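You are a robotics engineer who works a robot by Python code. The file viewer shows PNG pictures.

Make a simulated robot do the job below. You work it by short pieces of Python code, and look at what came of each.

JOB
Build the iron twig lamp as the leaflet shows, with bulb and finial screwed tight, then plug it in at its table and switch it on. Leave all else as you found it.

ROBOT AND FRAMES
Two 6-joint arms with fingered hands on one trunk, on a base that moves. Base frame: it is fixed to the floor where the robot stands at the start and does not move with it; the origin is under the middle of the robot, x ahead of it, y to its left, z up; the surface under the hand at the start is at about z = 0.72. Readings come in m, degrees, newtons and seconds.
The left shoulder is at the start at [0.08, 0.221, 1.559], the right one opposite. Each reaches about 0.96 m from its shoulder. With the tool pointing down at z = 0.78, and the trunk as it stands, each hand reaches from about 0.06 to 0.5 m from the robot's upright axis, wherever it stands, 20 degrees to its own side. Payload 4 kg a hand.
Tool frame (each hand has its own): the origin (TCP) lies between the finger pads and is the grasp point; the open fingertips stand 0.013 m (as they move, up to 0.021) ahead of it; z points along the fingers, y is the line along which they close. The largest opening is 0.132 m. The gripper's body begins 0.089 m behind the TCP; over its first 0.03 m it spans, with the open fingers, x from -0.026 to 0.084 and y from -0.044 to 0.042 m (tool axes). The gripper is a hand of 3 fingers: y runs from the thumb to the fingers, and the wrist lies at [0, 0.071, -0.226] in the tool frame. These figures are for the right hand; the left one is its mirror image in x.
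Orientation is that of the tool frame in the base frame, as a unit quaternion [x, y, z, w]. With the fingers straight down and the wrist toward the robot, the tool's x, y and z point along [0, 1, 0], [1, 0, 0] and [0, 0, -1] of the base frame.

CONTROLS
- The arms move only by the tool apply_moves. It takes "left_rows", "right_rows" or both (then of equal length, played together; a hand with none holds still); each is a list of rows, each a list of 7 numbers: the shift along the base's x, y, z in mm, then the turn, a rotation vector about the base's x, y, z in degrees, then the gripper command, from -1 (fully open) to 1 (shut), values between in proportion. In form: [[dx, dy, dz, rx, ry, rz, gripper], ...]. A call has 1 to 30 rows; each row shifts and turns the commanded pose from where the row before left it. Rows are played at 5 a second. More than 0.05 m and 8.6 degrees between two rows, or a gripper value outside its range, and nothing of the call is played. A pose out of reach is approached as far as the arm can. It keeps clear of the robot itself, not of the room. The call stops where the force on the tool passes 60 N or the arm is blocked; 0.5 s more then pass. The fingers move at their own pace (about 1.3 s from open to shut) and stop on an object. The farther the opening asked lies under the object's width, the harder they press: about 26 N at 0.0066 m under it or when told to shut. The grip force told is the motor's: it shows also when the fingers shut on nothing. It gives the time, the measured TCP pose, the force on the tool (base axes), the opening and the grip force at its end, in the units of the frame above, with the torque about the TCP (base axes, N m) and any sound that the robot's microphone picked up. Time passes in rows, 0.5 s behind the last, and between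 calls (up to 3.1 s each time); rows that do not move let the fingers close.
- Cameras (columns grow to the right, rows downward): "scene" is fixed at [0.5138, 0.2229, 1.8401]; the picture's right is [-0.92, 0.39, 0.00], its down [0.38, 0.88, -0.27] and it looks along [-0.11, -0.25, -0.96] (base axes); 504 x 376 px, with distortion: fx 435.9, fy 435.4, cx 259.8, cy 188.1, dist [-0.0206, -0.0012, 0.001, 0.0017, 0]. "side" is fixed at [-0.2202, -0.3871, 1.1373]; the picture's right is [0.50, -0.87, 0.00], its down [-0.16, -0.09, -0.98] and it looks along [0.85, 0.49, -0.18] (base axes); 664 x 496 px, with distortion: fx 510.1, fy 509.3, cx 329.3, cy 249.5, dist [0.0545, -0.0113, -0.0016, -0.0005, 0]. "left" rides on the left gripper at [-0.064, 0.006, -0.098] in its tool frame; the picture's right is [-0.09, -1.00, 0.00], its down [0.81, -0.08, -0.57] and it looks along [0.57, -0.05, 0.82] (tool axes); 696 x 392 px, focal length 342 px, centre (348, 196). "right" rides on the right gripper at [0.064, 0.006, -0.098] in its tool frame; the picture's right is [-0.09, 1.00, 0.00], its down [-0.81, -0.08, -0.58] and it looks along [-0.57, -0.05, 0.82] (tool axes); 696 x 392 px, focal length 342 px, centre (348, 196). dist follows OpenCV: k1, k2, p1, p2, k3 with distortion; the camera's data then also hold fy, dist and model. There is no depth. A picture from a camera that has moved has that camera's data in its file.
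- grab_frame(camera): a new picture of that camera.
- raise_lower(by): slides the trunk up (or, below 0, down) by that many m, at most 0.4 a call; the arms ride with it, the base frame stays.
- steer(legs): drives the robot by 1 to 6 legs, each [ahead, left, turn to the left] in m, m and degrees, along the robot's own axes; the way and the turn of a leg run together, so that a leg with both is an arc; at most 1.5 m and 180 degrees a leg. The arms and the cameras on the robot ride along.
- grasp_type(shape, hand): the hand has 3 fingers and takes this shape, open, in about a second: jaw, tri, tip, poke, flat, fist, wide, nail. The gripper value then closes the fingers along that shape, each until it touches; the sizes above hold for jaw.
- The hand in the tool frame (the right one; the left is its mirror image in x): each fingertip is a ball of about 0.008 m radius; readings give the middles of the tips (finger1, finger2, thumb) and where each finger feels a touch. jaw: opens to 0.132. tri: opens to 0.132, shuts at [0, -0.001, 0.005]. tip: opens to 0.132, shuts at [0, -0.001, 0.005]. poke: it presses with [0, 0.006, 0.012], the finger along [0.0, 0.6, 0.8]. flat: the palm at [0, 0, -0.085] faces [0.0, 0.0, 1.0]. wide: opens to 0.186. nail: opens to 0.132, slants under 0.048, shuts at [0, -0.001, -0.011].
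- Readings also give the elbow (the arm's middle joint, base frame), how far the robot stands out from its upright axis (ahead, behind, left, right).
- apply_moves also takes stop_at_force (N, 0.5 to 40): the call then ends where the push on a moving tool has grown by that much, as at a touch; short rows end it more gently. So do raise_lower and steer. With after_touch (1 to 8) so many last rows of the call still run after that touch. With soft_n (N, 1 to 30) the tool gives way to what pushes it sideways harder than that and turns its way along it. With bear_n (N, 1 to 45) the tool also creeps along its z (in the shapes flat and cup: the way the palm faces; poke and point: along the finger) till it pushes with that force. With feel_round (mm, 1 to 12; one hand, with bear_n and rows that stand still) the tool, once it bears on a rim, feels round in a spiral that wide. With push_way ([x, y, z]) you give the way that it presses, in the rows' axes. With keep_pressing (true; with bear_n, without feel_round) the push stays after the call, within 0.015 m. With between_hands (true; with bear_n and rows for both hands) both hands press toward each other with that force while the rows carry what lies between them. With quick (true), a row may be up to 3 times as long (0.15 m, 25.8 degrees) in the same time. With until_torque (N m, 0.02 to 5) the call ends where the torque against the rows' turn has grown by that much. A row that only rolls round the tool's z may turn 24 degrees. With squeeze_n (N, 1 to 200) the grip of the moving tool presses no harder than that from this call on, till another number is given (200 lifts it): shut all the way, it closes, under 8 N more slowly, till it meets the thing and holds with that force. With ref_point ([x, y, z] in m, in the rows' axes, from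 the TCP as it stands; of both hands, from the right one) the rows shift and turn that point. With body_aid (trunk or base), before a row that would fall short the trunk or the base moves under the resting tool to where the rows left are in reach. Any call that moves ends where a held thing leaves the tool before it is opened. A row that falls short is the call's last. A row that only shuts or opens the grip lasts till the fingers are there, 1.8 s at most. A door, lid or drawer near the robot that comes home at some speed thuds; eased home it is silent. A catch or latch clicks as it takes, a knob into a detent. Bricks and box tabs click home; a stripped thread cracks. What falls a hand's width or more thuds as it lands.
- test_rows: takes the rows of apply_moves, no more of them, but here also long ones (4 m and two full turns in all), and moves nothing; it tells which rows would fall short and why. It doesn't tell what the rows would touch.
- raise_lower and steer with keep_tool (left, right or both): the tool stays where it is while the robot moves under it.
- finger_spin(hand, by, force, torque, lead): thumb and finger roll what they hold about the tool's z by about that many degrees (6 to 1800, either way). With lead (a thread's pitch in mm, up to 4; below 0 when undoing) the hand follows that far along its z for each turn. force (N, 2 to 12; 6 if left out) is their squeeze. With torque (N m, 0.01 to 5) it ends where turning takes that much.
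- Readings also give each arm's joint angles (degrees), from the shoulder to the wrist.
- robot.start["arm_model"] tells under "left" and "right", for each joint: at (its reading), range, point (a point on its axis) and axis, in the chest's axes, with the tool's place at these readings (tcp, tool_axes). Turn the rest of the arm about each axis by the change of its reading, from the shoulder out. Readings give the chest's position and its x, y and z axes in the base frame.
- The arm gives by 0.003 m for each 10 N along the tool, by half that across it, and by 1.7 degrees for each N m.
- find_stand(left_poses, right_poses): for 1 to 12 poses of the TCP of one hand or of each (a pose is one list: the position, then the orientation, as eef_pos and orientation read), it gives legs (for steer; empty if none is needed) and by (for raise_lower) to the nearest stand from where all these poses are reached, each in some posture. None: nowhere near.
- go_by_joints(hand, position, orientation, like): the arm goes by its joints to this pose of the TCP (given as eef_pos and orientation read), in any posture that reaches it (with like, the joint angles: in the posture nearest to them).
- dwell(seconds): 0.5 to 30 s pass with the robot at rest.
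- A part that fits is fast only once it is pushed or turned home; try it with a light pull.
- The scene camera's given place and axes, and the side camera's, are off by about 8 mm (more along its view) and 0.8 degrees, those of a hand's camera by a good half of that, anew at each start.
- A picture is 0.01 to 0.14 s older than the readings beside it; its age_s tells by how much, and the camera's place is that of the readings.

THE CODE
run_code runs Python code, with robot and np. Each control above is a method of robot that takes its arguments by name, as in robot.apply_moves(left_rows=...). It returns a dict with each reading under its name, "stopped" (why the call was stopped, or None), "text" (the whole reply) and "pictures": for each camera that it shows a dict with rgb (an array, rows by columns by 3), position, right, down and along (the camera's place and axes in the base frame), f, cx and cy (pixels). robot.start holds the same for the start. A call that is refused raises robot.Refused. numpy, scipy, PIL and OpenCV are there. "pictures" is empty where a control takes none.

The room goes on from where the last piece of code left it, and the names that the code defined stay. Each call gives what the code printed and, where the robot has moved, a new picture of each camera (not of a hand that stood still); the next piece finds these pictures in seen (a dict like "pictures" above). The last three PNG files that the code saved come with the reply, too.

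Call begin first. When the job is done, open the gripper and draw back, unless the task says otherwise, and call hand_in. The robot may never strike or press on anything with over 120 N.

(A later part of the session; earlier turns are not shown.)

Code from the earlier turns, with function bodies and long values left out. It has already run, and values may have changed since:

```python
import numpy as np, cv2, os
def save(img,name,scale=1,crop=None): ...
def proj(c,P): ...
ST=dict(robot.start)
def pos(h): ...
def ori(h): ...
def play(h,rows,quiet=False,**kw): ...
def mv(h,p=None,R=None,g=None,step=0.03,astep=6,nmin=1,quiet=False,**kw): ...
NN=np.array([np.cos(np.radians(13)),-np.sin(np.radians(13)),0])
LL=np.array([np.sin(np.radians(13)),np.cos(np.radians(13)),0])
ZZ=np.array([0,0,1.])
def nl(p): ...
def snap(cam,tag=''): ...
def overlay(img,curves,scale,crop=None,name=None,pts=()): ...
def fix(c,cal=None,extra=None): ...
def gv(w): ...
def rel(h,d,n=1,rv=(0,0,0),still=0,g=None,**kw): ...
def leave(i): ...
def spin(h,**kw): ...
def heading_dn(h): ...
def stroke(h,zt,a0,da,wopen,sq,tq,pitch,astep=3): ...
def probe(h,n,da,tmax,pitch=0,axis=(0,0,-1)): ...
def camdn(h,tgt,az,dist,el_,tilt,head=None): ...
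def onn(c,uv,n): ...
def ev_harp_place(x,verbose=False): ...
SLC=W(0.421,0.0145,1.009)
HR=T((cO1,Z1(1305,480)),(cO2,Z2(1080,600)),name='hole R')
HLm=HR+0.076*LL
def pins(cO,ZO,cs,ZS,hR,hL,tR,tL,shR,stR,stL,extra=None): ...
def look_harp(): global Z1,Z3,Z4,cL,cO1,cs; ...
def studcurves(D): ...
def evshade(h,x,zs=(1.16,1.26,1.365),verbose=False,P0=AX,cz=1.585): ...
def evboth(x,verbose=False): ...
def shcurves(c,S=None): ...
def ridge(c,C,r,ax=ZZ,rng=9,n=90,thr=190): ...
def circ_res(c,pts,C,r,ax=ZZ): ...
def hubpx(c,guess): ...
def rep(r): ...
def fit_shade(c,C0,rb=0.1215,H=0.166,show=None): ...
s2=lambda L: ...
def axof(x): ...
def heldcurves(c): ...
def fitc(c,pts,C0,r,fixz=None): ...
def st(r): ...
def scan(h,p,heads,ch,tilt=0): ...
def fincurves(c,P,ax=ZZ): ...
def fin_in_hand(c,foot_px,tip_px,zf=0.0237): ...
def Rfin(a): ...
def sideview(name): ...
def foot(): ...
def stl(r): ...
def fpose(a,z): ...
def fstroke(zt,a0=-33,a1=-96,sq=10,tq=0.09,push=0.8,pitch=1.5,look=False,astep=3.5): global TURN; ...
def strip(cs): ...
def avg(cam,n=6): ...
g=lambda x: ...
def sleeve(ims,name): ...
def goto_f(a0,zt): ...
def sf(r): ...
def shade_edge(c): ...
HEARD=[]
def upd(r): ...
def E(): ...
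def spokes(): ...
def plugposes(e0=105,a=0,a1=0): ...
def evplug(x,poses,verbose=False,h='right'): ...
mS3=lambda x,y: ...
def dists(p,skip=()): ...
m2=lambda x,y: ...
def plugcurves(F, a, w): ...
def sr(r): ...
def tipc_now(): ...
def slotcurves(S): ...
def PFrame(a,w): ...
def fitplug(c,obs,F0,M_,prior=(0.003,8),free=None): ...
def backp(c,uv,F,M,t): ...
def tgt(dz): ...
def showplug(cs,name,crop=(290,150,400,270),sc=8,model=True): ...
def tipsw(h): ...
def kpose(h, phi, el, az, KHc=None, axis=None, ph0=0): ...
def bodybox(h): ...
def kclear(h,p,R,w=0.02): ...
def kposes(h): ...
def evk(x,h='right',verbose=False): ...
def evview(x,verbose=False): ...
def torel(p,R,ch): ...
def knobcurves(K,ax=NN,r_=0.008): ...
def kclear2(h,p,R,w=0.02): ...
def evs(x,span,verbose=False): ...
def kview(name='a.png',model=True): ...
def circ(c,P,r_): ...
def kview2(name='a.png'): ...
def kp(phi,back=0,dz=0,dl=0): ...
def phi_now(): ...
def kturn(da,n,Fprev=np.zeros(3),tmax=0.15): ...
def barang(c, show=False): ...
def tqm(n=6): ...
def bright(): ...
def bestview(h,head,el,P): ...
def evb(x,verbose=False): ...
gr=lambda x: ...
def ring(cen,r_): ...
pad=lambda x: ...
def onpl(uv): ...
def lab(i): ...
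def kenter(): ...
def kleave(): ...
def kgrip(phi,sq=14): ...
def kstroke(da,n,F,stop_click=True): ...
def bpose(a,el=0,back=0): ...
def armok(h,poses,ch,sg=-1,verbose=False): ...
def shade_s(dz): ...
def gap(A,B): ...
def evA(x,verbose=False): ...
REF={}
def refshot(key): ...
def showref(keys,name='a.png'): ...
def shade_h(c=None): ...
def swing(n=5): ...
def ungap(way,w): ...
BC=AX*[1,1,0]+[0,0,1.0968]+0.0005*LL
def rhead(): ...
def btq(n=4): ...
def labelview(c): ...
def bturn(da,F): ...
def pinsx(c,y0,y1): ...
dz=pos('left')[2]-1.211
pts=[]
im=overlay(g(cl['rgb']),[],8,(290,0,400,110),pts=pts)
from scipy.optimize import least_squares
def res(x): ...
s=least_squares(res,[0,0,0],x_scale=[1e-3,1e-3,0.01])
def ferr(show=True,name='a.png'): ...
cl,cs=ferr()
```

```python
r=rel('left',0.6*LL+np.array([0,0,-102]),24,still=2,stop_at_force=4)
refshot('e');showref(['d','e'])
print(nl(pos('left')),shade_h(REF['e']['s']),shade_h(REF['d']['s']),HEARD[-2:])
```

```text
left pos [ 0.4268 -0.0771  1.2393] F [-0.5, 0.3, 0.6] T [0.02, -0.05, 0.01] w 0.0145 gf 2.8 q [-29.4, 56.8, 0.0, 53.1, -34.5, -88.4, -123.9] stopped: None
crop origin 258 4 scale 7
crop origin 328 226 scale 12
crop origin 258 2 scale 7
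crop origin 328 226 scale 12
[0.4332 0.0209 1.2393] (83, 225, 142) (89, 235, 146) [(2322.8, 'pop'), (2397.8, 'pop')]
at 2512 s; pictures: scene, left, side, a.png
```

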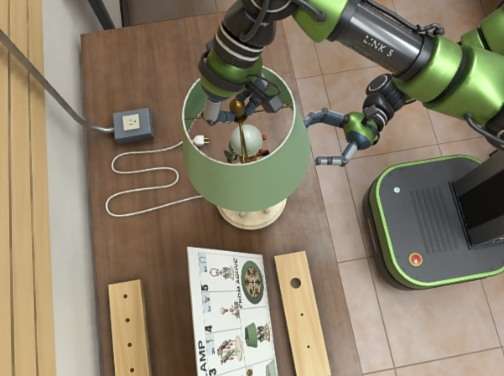

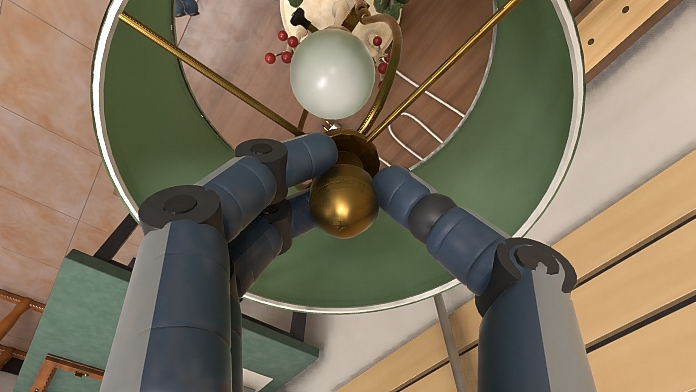

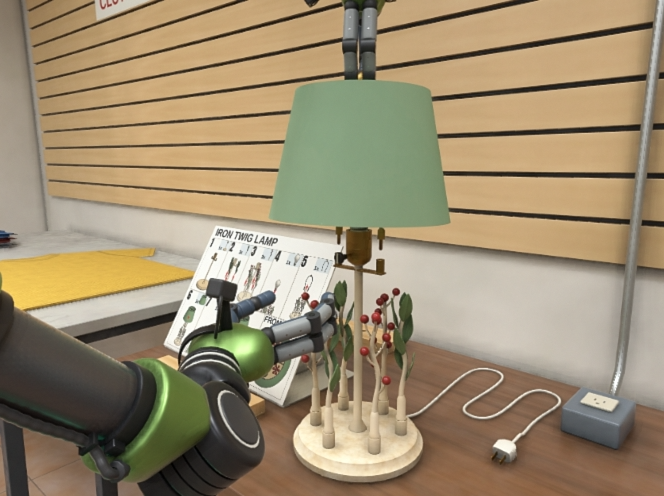

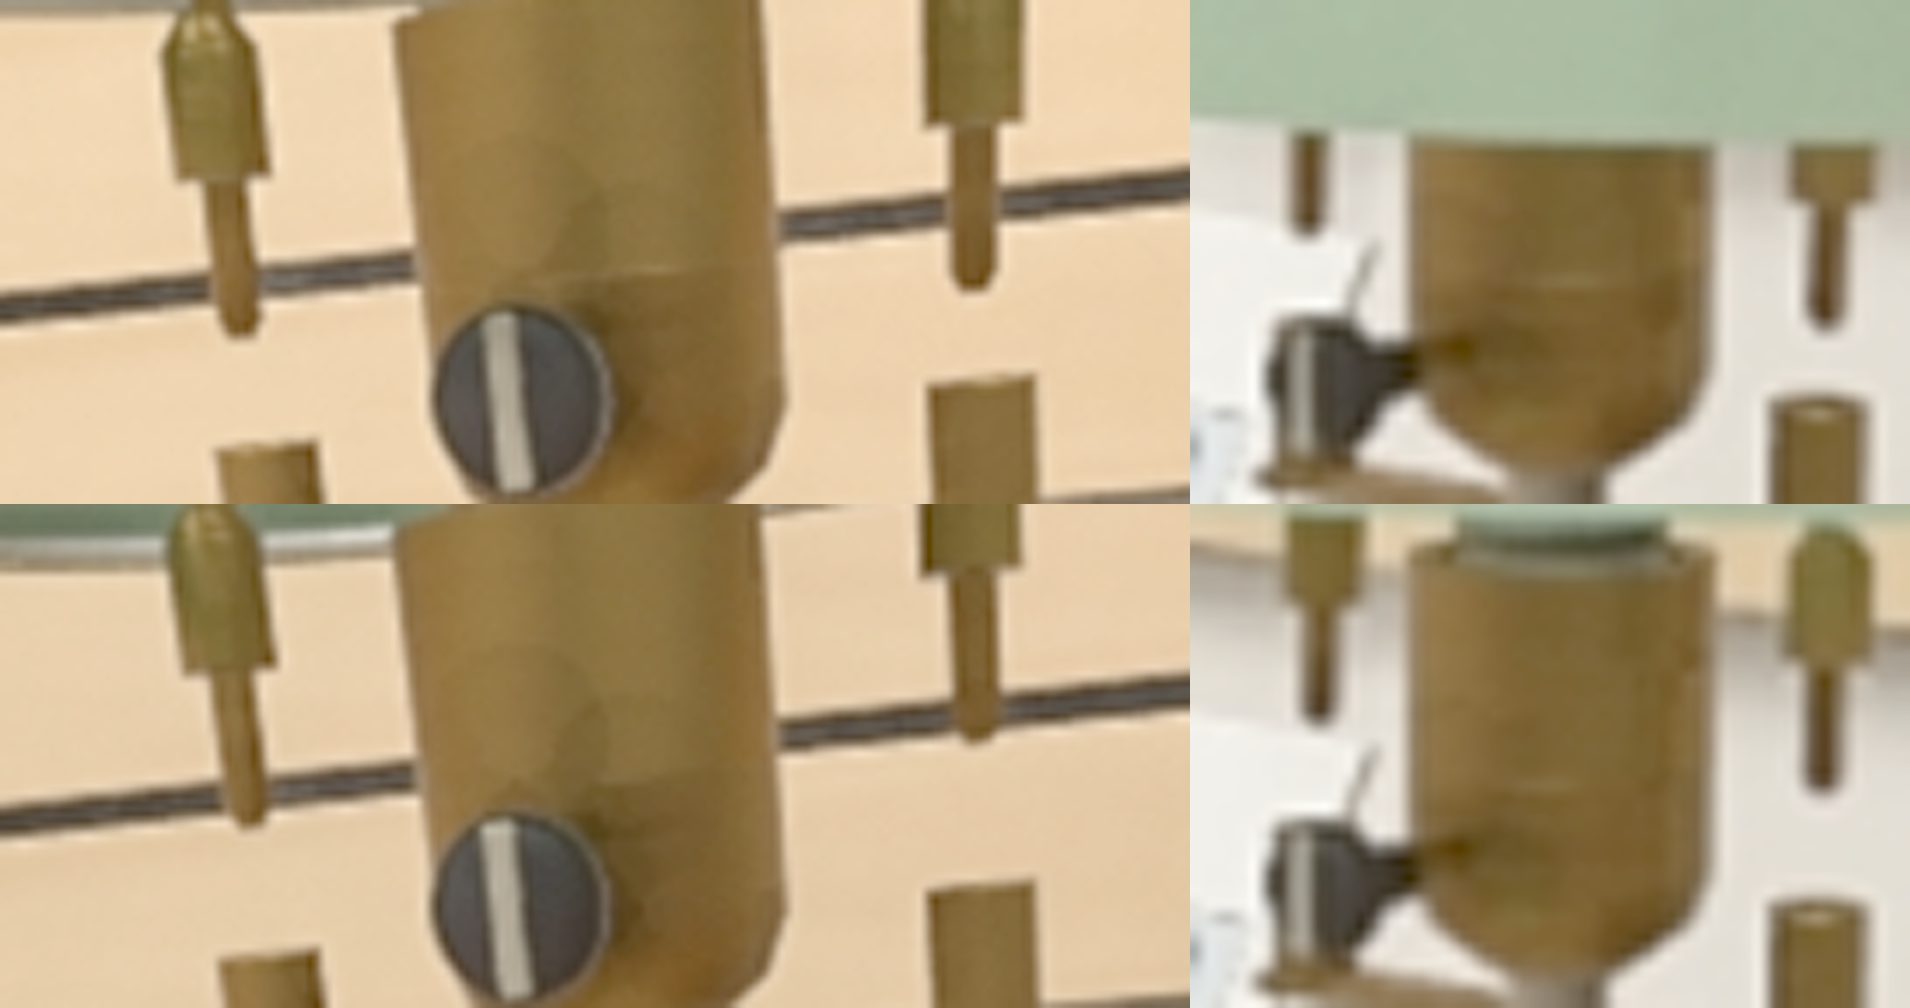

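```python
def tri2(obs):
    def f(x): return np.concatenate([proj(fix(c),x)-np.array(uv) for c,uv in obs])
    s=least_squares(f,SLC,x_scale=1e-3);return s.x,np.round(s.fun,1)
def cvr(x,y,o=(258,2)): return ((x+0.5)/7-0.5+o[0],(y+0.5)/7-0.5+o[1])
def cvs(x,y,o=(328,226)): return ((x-1190+0.5)/12-0.5+o[0],(y+0.5)/12-0.5+o[1])
e=REF['e'];d=REF['d']
for nm,R_,ur,us,o in(('e L',e,(251,826-504),(1319,724-504),(258,2)),('e R',e,(975,742-504),(1822,793-504),(258,2)),('e sleeveR',e,(982,887-504),(1818,911-504),(258,2)),
                 ('d L',d,(240,338),(1308,238),(258,4)),('d R',d,(973,291),(1826,329),(258,4)),('d sleeveR',d,(982,381),(1818,407),(258,4))):
    p,f=tri2([(R_['r'],cvr(*ur,o)),(R_['s'],cvs(*us))]);print(nm,np.round(nl(p)*1000,1),f)
print(nl(HR),nl(HLm))
showref(['seated','a0','a5','a11'],'a.png')
```

```text
e L [ 420.5   52.3 1018.7] [ 0.   0.  -0.  -0.1]
e R [ 420.9  -22.8 1019.1] [ 0.  0. -0. -0.]
e sleeveR [ 420.1  -23.  1005.8] [ 0.   0.1 -0.  -0.1]
d L [ 419.4   53.4 1017. ] [ 0.1  0.2 -0.2 -0.5]
d R [ 422.1  -22.4 1014.6] [ 0.1  0.1 -0.1 -0.3]
d sleeveR [ 419.7  -23.2 1006.3] [ 0.1  0.2 -0.1 -0.4]
[ 0.4221 -0.0224  1.0061] [0.4221 0.0536 1.0061]
crop origin 258 4 scale 7
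crop origin 328 226 scale 12
crop origin 258 4 scale 7
crop origin 328 226 scale 12
crop origin 258 4 scale 7
crop origin 328 226 scale 12
crop origin 258 4 scale 7
crop origin 328 226 scale 12
at 2512 s; pictures: none, as the robot has not moved
```

```python
r=rel('left',-0.5*NN+np.array([0,0,-18]),12,still=1,stop_at_force=2.2)
refshot('f');showref(['e','f'])
print(nl(pos('left')),shade_h(REF['f']['s']),HEARD[-2:])
```

```text
left pos [ 0.4279 -0.0784  1.2209] F [0.0, -0.2, -0.3] T [0.05, -0.03, -0.02] w 0.0145 gf 3.5 q [-29.4, 55.9, 0.0, 51.8, -34.6, -86.5, -122.6] stopped: None
crop origin 258 2 scale 7
crop origin 328 226 scale 12
crop origin 258 2 scale 7
crop origin 328 226 scale 12
[0.4346 0.0199 1.2209] (99, 241, 142) [(2322.8, 'pop'), (2397.8, 'pop')]
at 2515 s; pictures: scene, left, side, a.png
```

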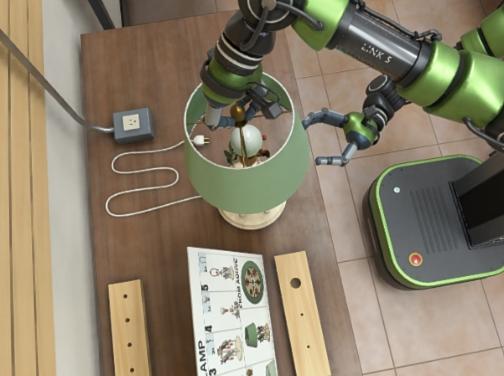

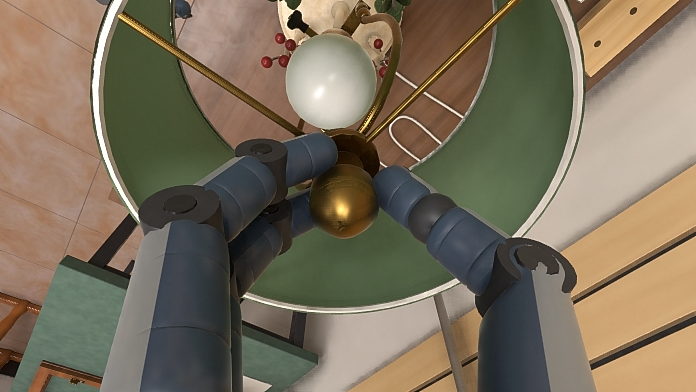

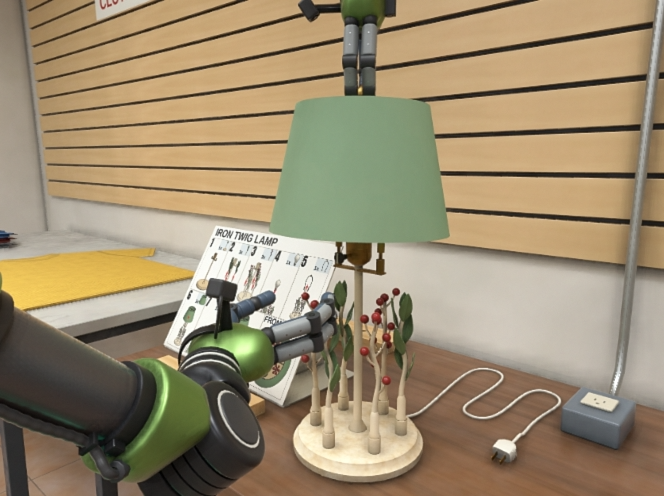

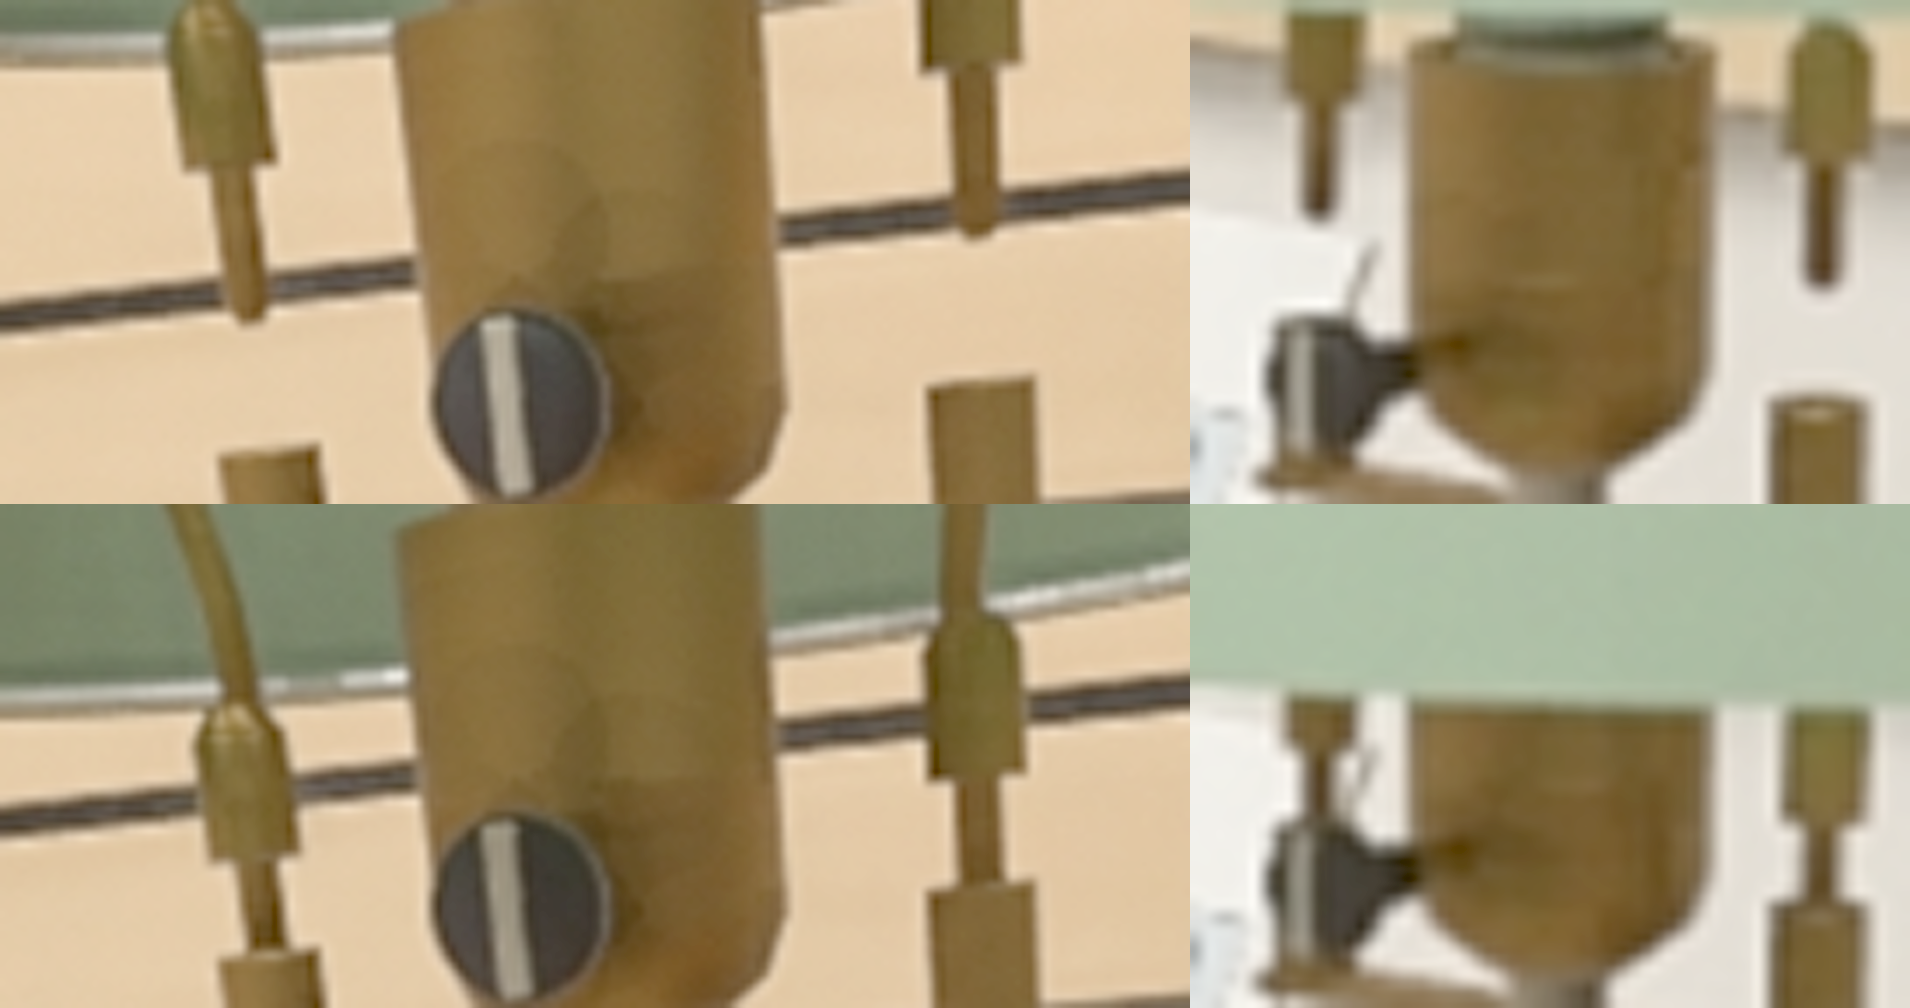

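```python
tgt=fpose(-58,0)[0];u=(tgt-pos('left'));u[2]=0
h_=pos('left')[2]-1.002;ang=np.degrees(np.linalg.norm(u)/h_);ax=np.cross(ZZ,u/np.linalg.norm(u));print(nl(u)*1000,ang)
r=rel('left',u*1000+np.array([0,0,-3]),8,rv=ax*ang,still=1,stop_at_force=4)
refshot('g');showref(['f','g'])
print(nl(pos('left')),shade_h(REF['g']['s']),HEARD[-2:])
```

```text
[-11.797   -4.1711   0.    ] 3.2751282797137633
left pos [ 0.4147 -0.0794  1.2171] F [0.4, -1.3, -0.1] T [0.05, -0.01, 0.0] w 0.0145 gf 2.8 q [-31.0, 52.3, 0.0, 57.9, -37.2, -87.5, -122.3] stopped: None
crop origin 258 2 scale 7
crop origin 328 226 scale 12
crop origin 258 2 scale 7
crop origin 328 226 scale 12
[0.4219 0.0159 1.2171] (103, 248, 145) [(2322.8, 'pop'), (2397.8, 'pop')]
at 2517 s; pictures: scene, left, side, a.png
```

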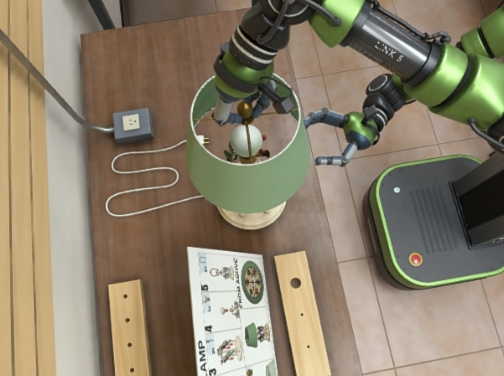

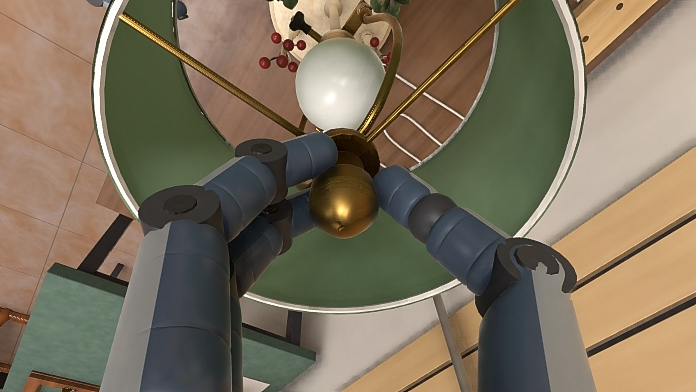

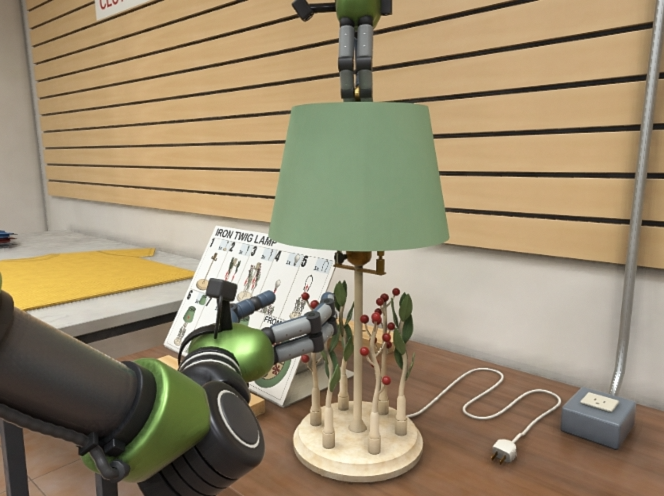

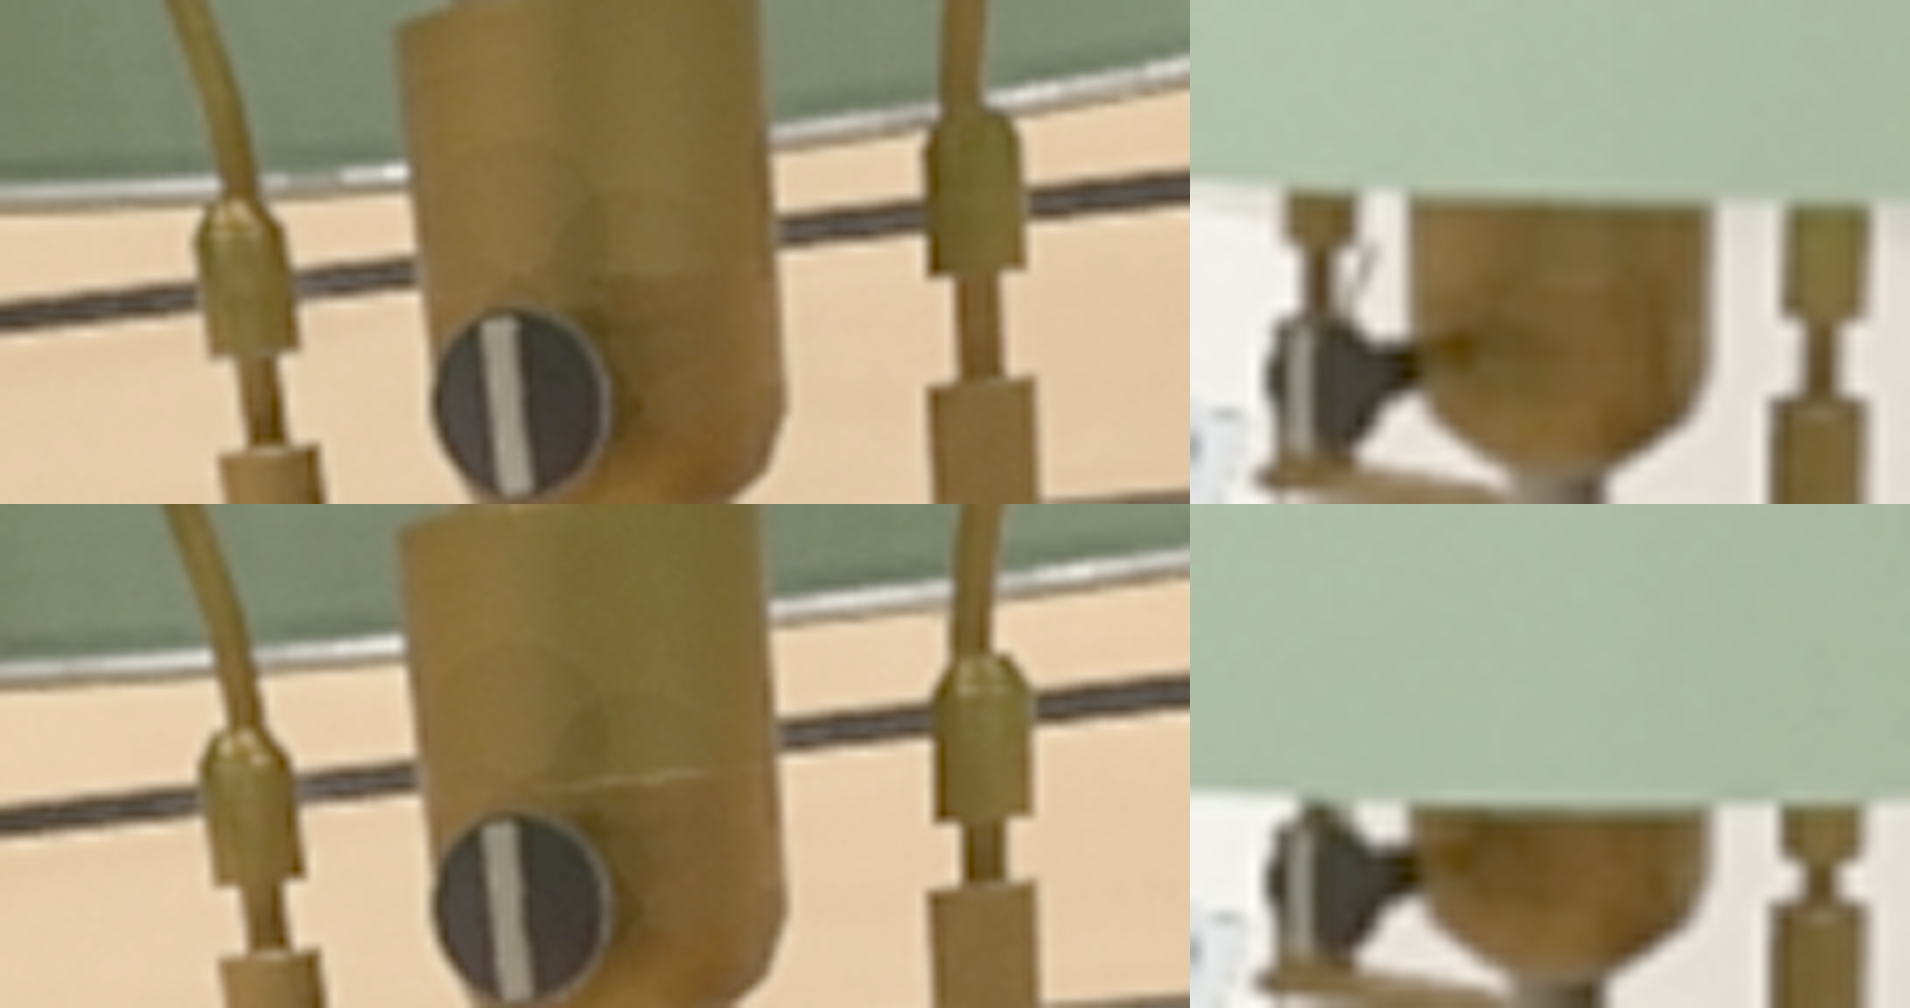

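```python
r=rel('left',np.array([0,0,-6.0]),6,still=1,stop_at_force=1.8)
refshot('h');showref(['seated','h'])
print(nl(pos('left')),shade_h(REF['h']['s']),shade_edge(REF['h']['s']),HEARD[-2:])
```

```text
left pos [ 0.4149 -0.0783  1.2127] F [1.4, -0.4, 0.2] T [0.02, 0.0, 0.01] w 0.0147 gf 2.9 q [-31.0, 52.1, 0.0, 57.3, -37.2, -86.8, -121.8] stopped: stopped in row 7 (left hand): the force on the tool changed by as much as was asked; the commanded pose now lies on the row's line, as far along as the tool got
crop origin 258 4 scale 7
crop origin 328 226 scale 12
crop origin 258 2 scale 7
crop origin 328 226 scale 12
[0.4219 0.017  1.2127] (109, 253, 144) 253.75816733067728 [(2322.8, 'pop'), (2397.8, 'pop')]
at 2519 s; pictures: scene, left, side, a.png
```

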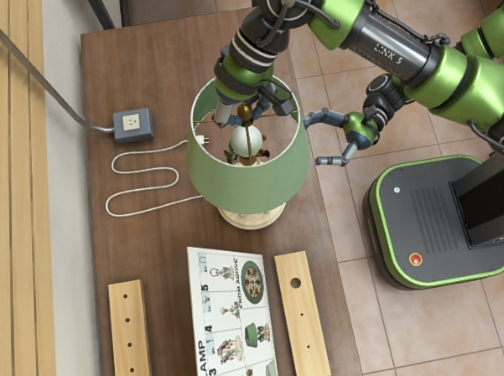

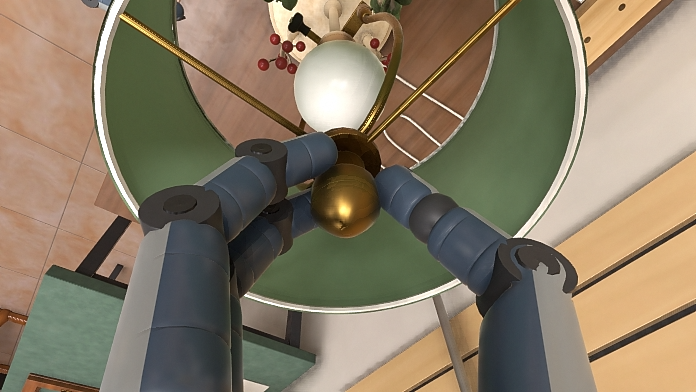

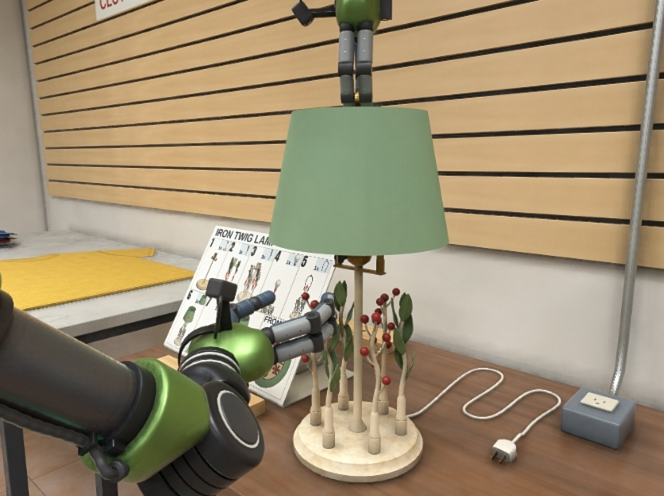

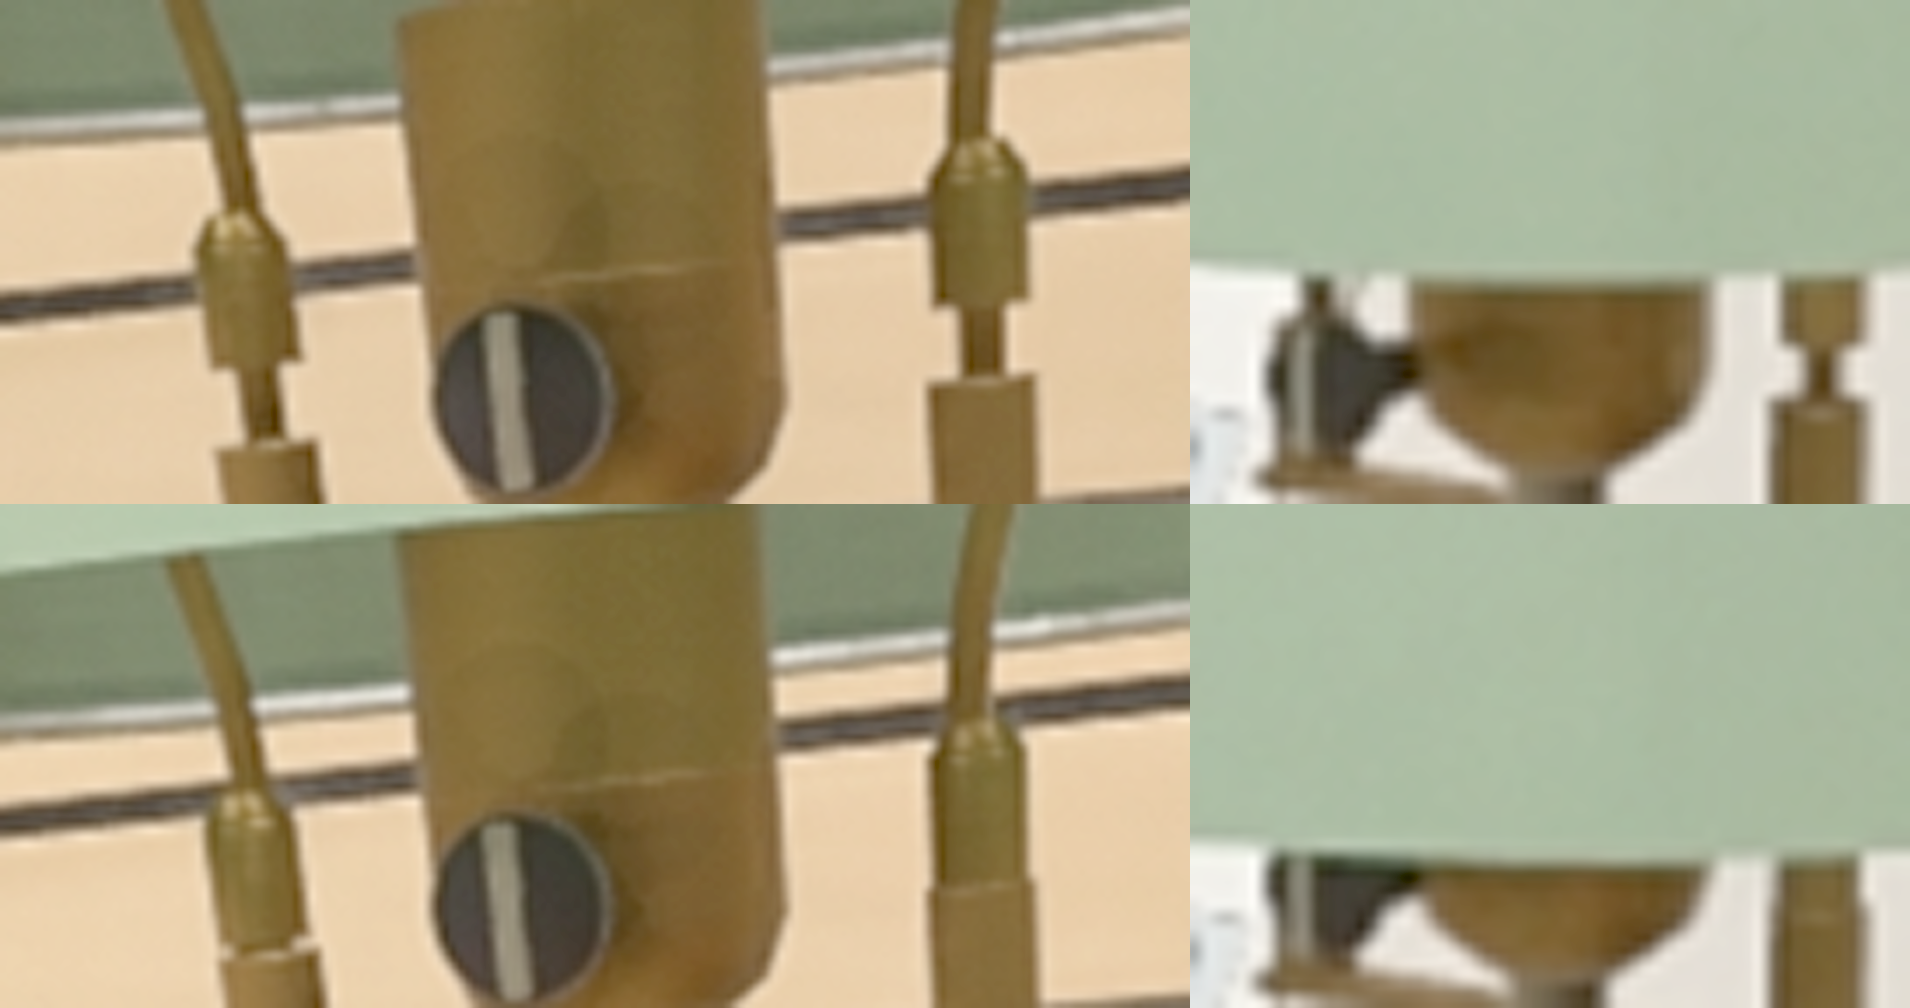

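```python
r=rel('left',np.array([0,0,0]),2,still=3,g=gv(0.022))
r=rel('left',np.array([0,0,2]),2,still=3,g=gv(0.045))
refshot('i');showref(['h','i'])
print(nl(pos('left')),shade_h(REF['i']['s']),shade_edge(REF['i']['s']),HEARD[-2:])
```

```text
left pos [ 0.4153 -0.0797  1.2118] F [0.4, -0.2, -0.3] T [0.02, 0.03, 0.02] w 0.0224 gf 0.1 q [-30.9, 52.2, 0.0, 56.9, -37.2, -86.6, -121.8] stopped: None
left pos [ 0.4165 -0.0791  1.214 ] F [-0.5, -0.5, 0.3] T [0.0, -0.02, 0.0] w 0.045 gf 0.1 q [-30.9, 52.4, 0.0, 57.0, -37.1, -86.8, -121.9] stopped: None
crop origin 258 2 scale 7
crop origin 328 226 scale 12
crop origin 258 2 scale 7
crop origin 328 226 scale 12
[0.4236 0.0166 1.214 ] (108, 252, 144) 252.99720670391062 [(2322.8, 'pop'), (2397.8, 'pop')]
at 2523 s; pictures: scene, left, side, a.png
```

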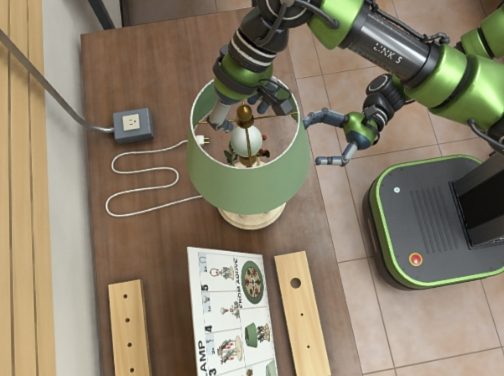

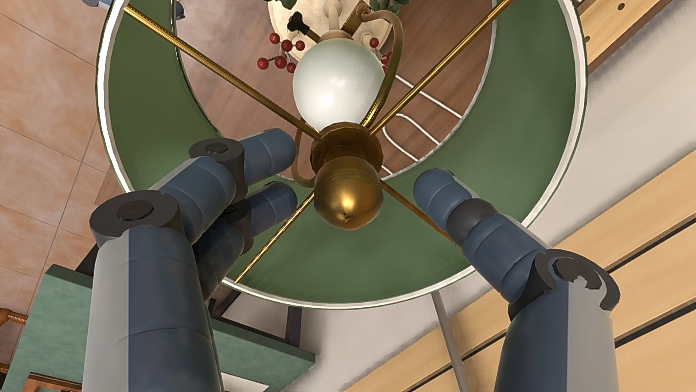

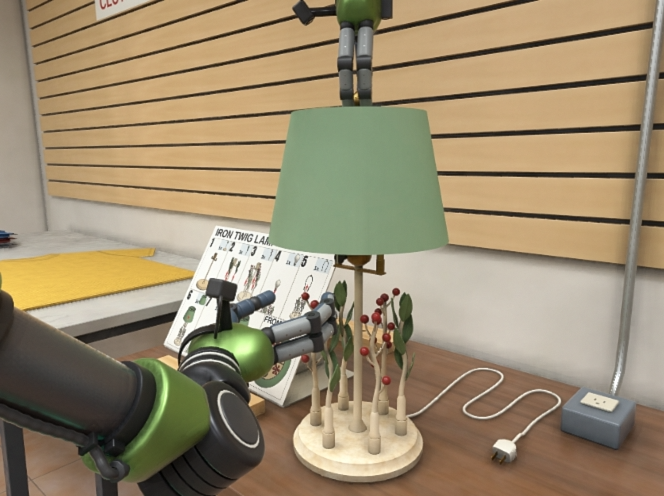

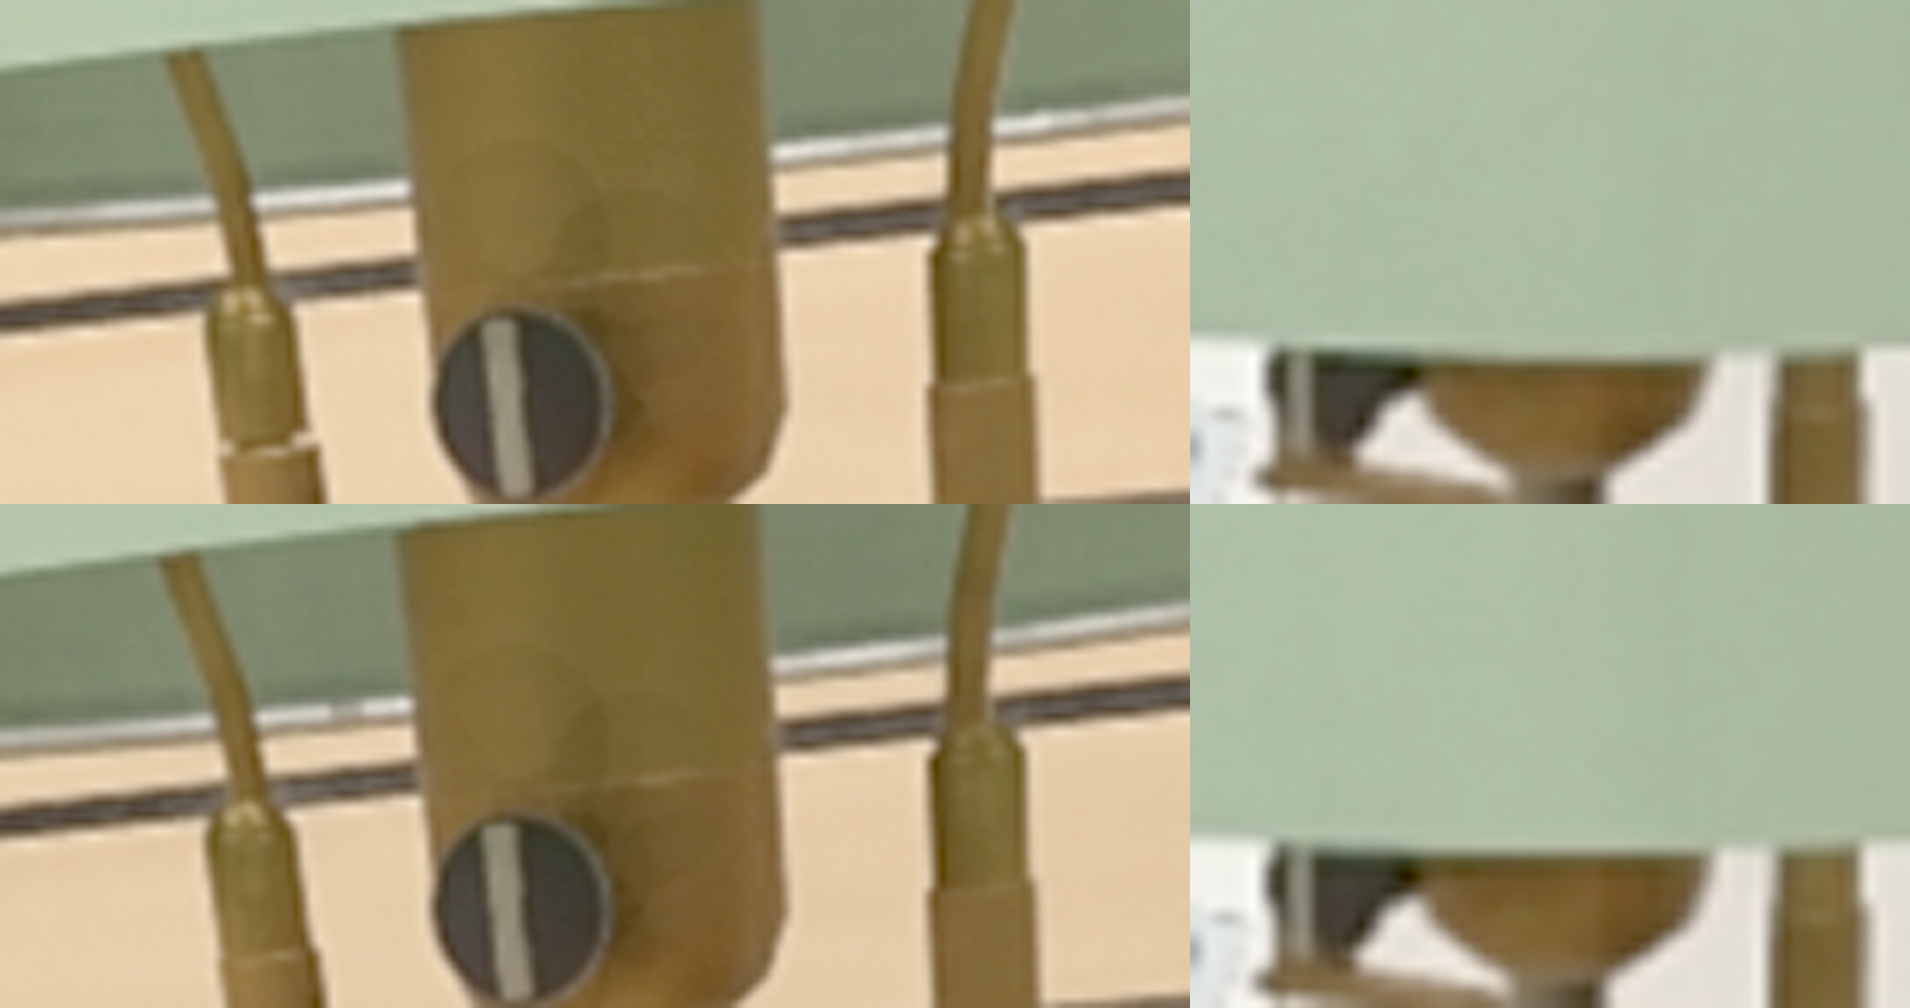

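```python
rel('left',(0,0,4),2,quiet=True)
p1,R1=fpose(-58,1.2183)
mv('left',p1,R1,step=0.004,astep=1,quiet=True)
goto_f(-58,1.2183);print(nl(pos('left')),nl(p1))
r=rel('left',(0,0,0),1,g=gv(0.029),still=1,quiet=True)
r=rel('left',(0,0,0),1,g=1,still=4,squeeze_n=8,quiet=True);F=sf(r);E()
c=snap('left');save(g(c['rgb']),'a.png',3,(250,80,450,260))
```

```text
[0.4227 0.0161 1.2179] [0.4228 0.0157 1.2183]
   ** heard snap at 2530.4
tcp [0.4228 0.0159 1.2174] F nl [-0.94  0.08  0.08] T [ 0.   -0.01 -0.02] w 0.0195 None snap
   edge 252.73
at 2530 s; pictures: scene, left, side, a.png
```

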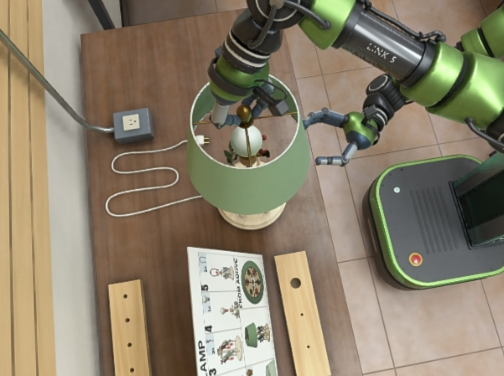

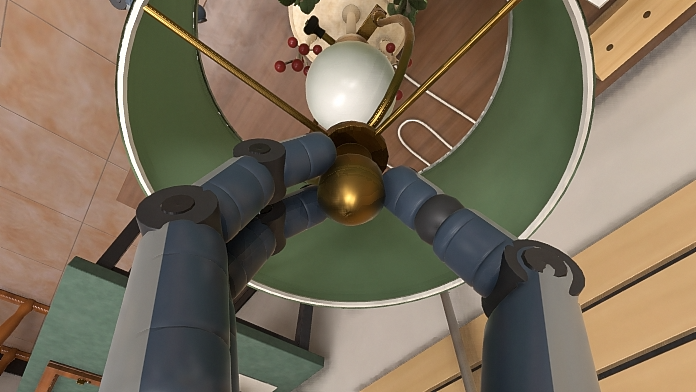

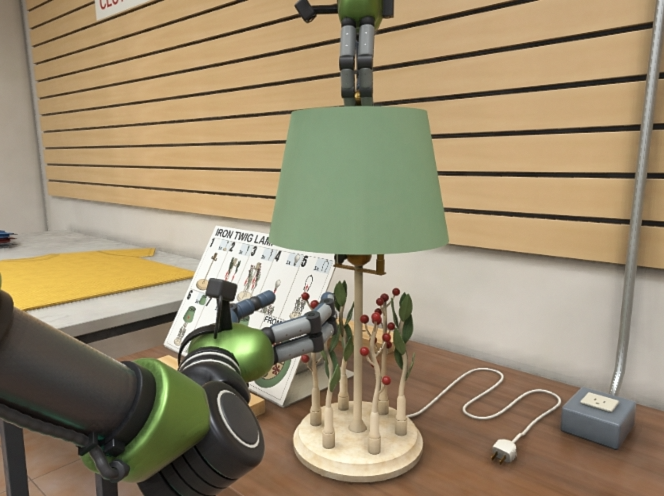

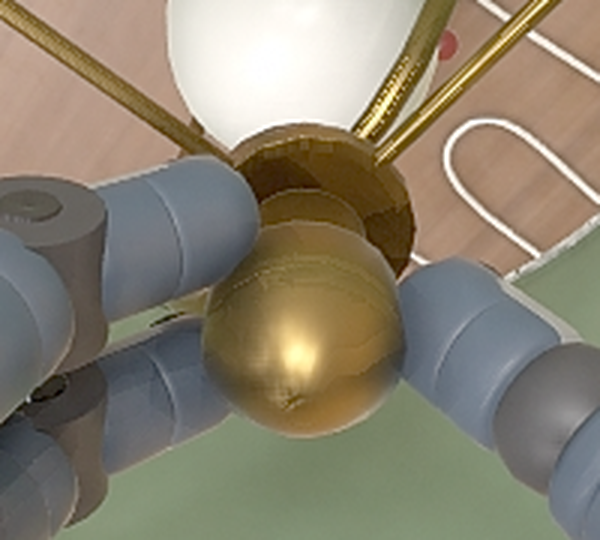

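```python
def ltq(n=3):
    o=[]
    for i in range(n):
        r=upd(robot.dwell(seconds=0.5));o.append(r['left_torque'][2])
    return float(np.mean(o)),np.array(r['left_mean force'])
t0,F=ltq();print('t0',t0)
for i in range(5):
    r=play('left',[[0,0,0,0,0,-1.5,1]],quiet=True,ref_point=[float(v) for v in 0.0015*ori('left')[:,1]])
    t,F=ltq();print('head %.1f tq %.3f'%(heading_dn('left'),t),np.round(nl(F),1),ST['left_width'],ST['left_grasp_force'])
    if t-t0>0.085 or HEARD[-1][1]=='pop': break
E();print(shade_h(),HEARD[-2:])
```

```text
t0 -0.023333333333333334
head -59.4 tq 0.037 [-0.1  0.3 -0.6] 0.0195 7.6
head -60.9 tq 0.067 [-2.   0.4  0.6] 0.0195 8.3
   edge 252.72
(108, 252, 144) [(2397.8, 'pop'), (2530.4, 'snap')]
at 2536 s; pictures: scene, side
```

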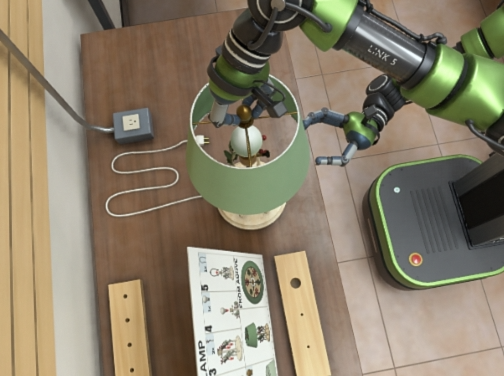

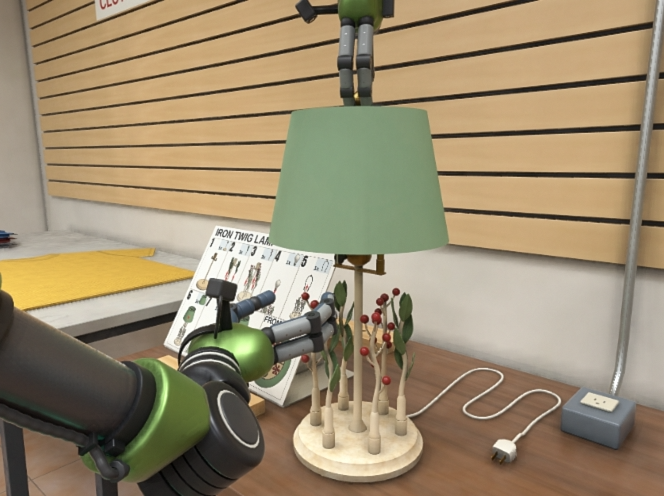

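```python
r=rel('left',(0,0,0),1,g=gv(0.05),still=3,quiet=True);sf(r);E()
r=rel('left',(0,0,90),9,still=1);E()
c=snap('side');print(shade_h(c),HEARD[-2:])
refshot('j');showref(['i','j'])
```

```text
tcp [0.4228 0.0164 1.2188] F nl [-0.29 -0.09 -0.35] T [-0.03 -0.02  0.  ] w 0.0492 None None
   edge 252.74
left pos [ 0.4149 -0.0799  1.3081] F [0.0, 0.3, 0.1] T [0.01, -0.01, 0.0] w 0.0492 gf 0.0 q [-30.0, 59.8, 0.0, 59.0, -33.4, -95.1, -130.8] stopped: None
   edge 252.75
(108, 252, 144) [(2397.8, 'pop'), (2530.4, 'snap')]
crop origin 258 2 scale 7
crop origin 328 226 scale 12
crop origin 258 2 scale 7
crop origin 328 226 scale 12
at 2541 s; pictures: scene, left, side, a.png
```

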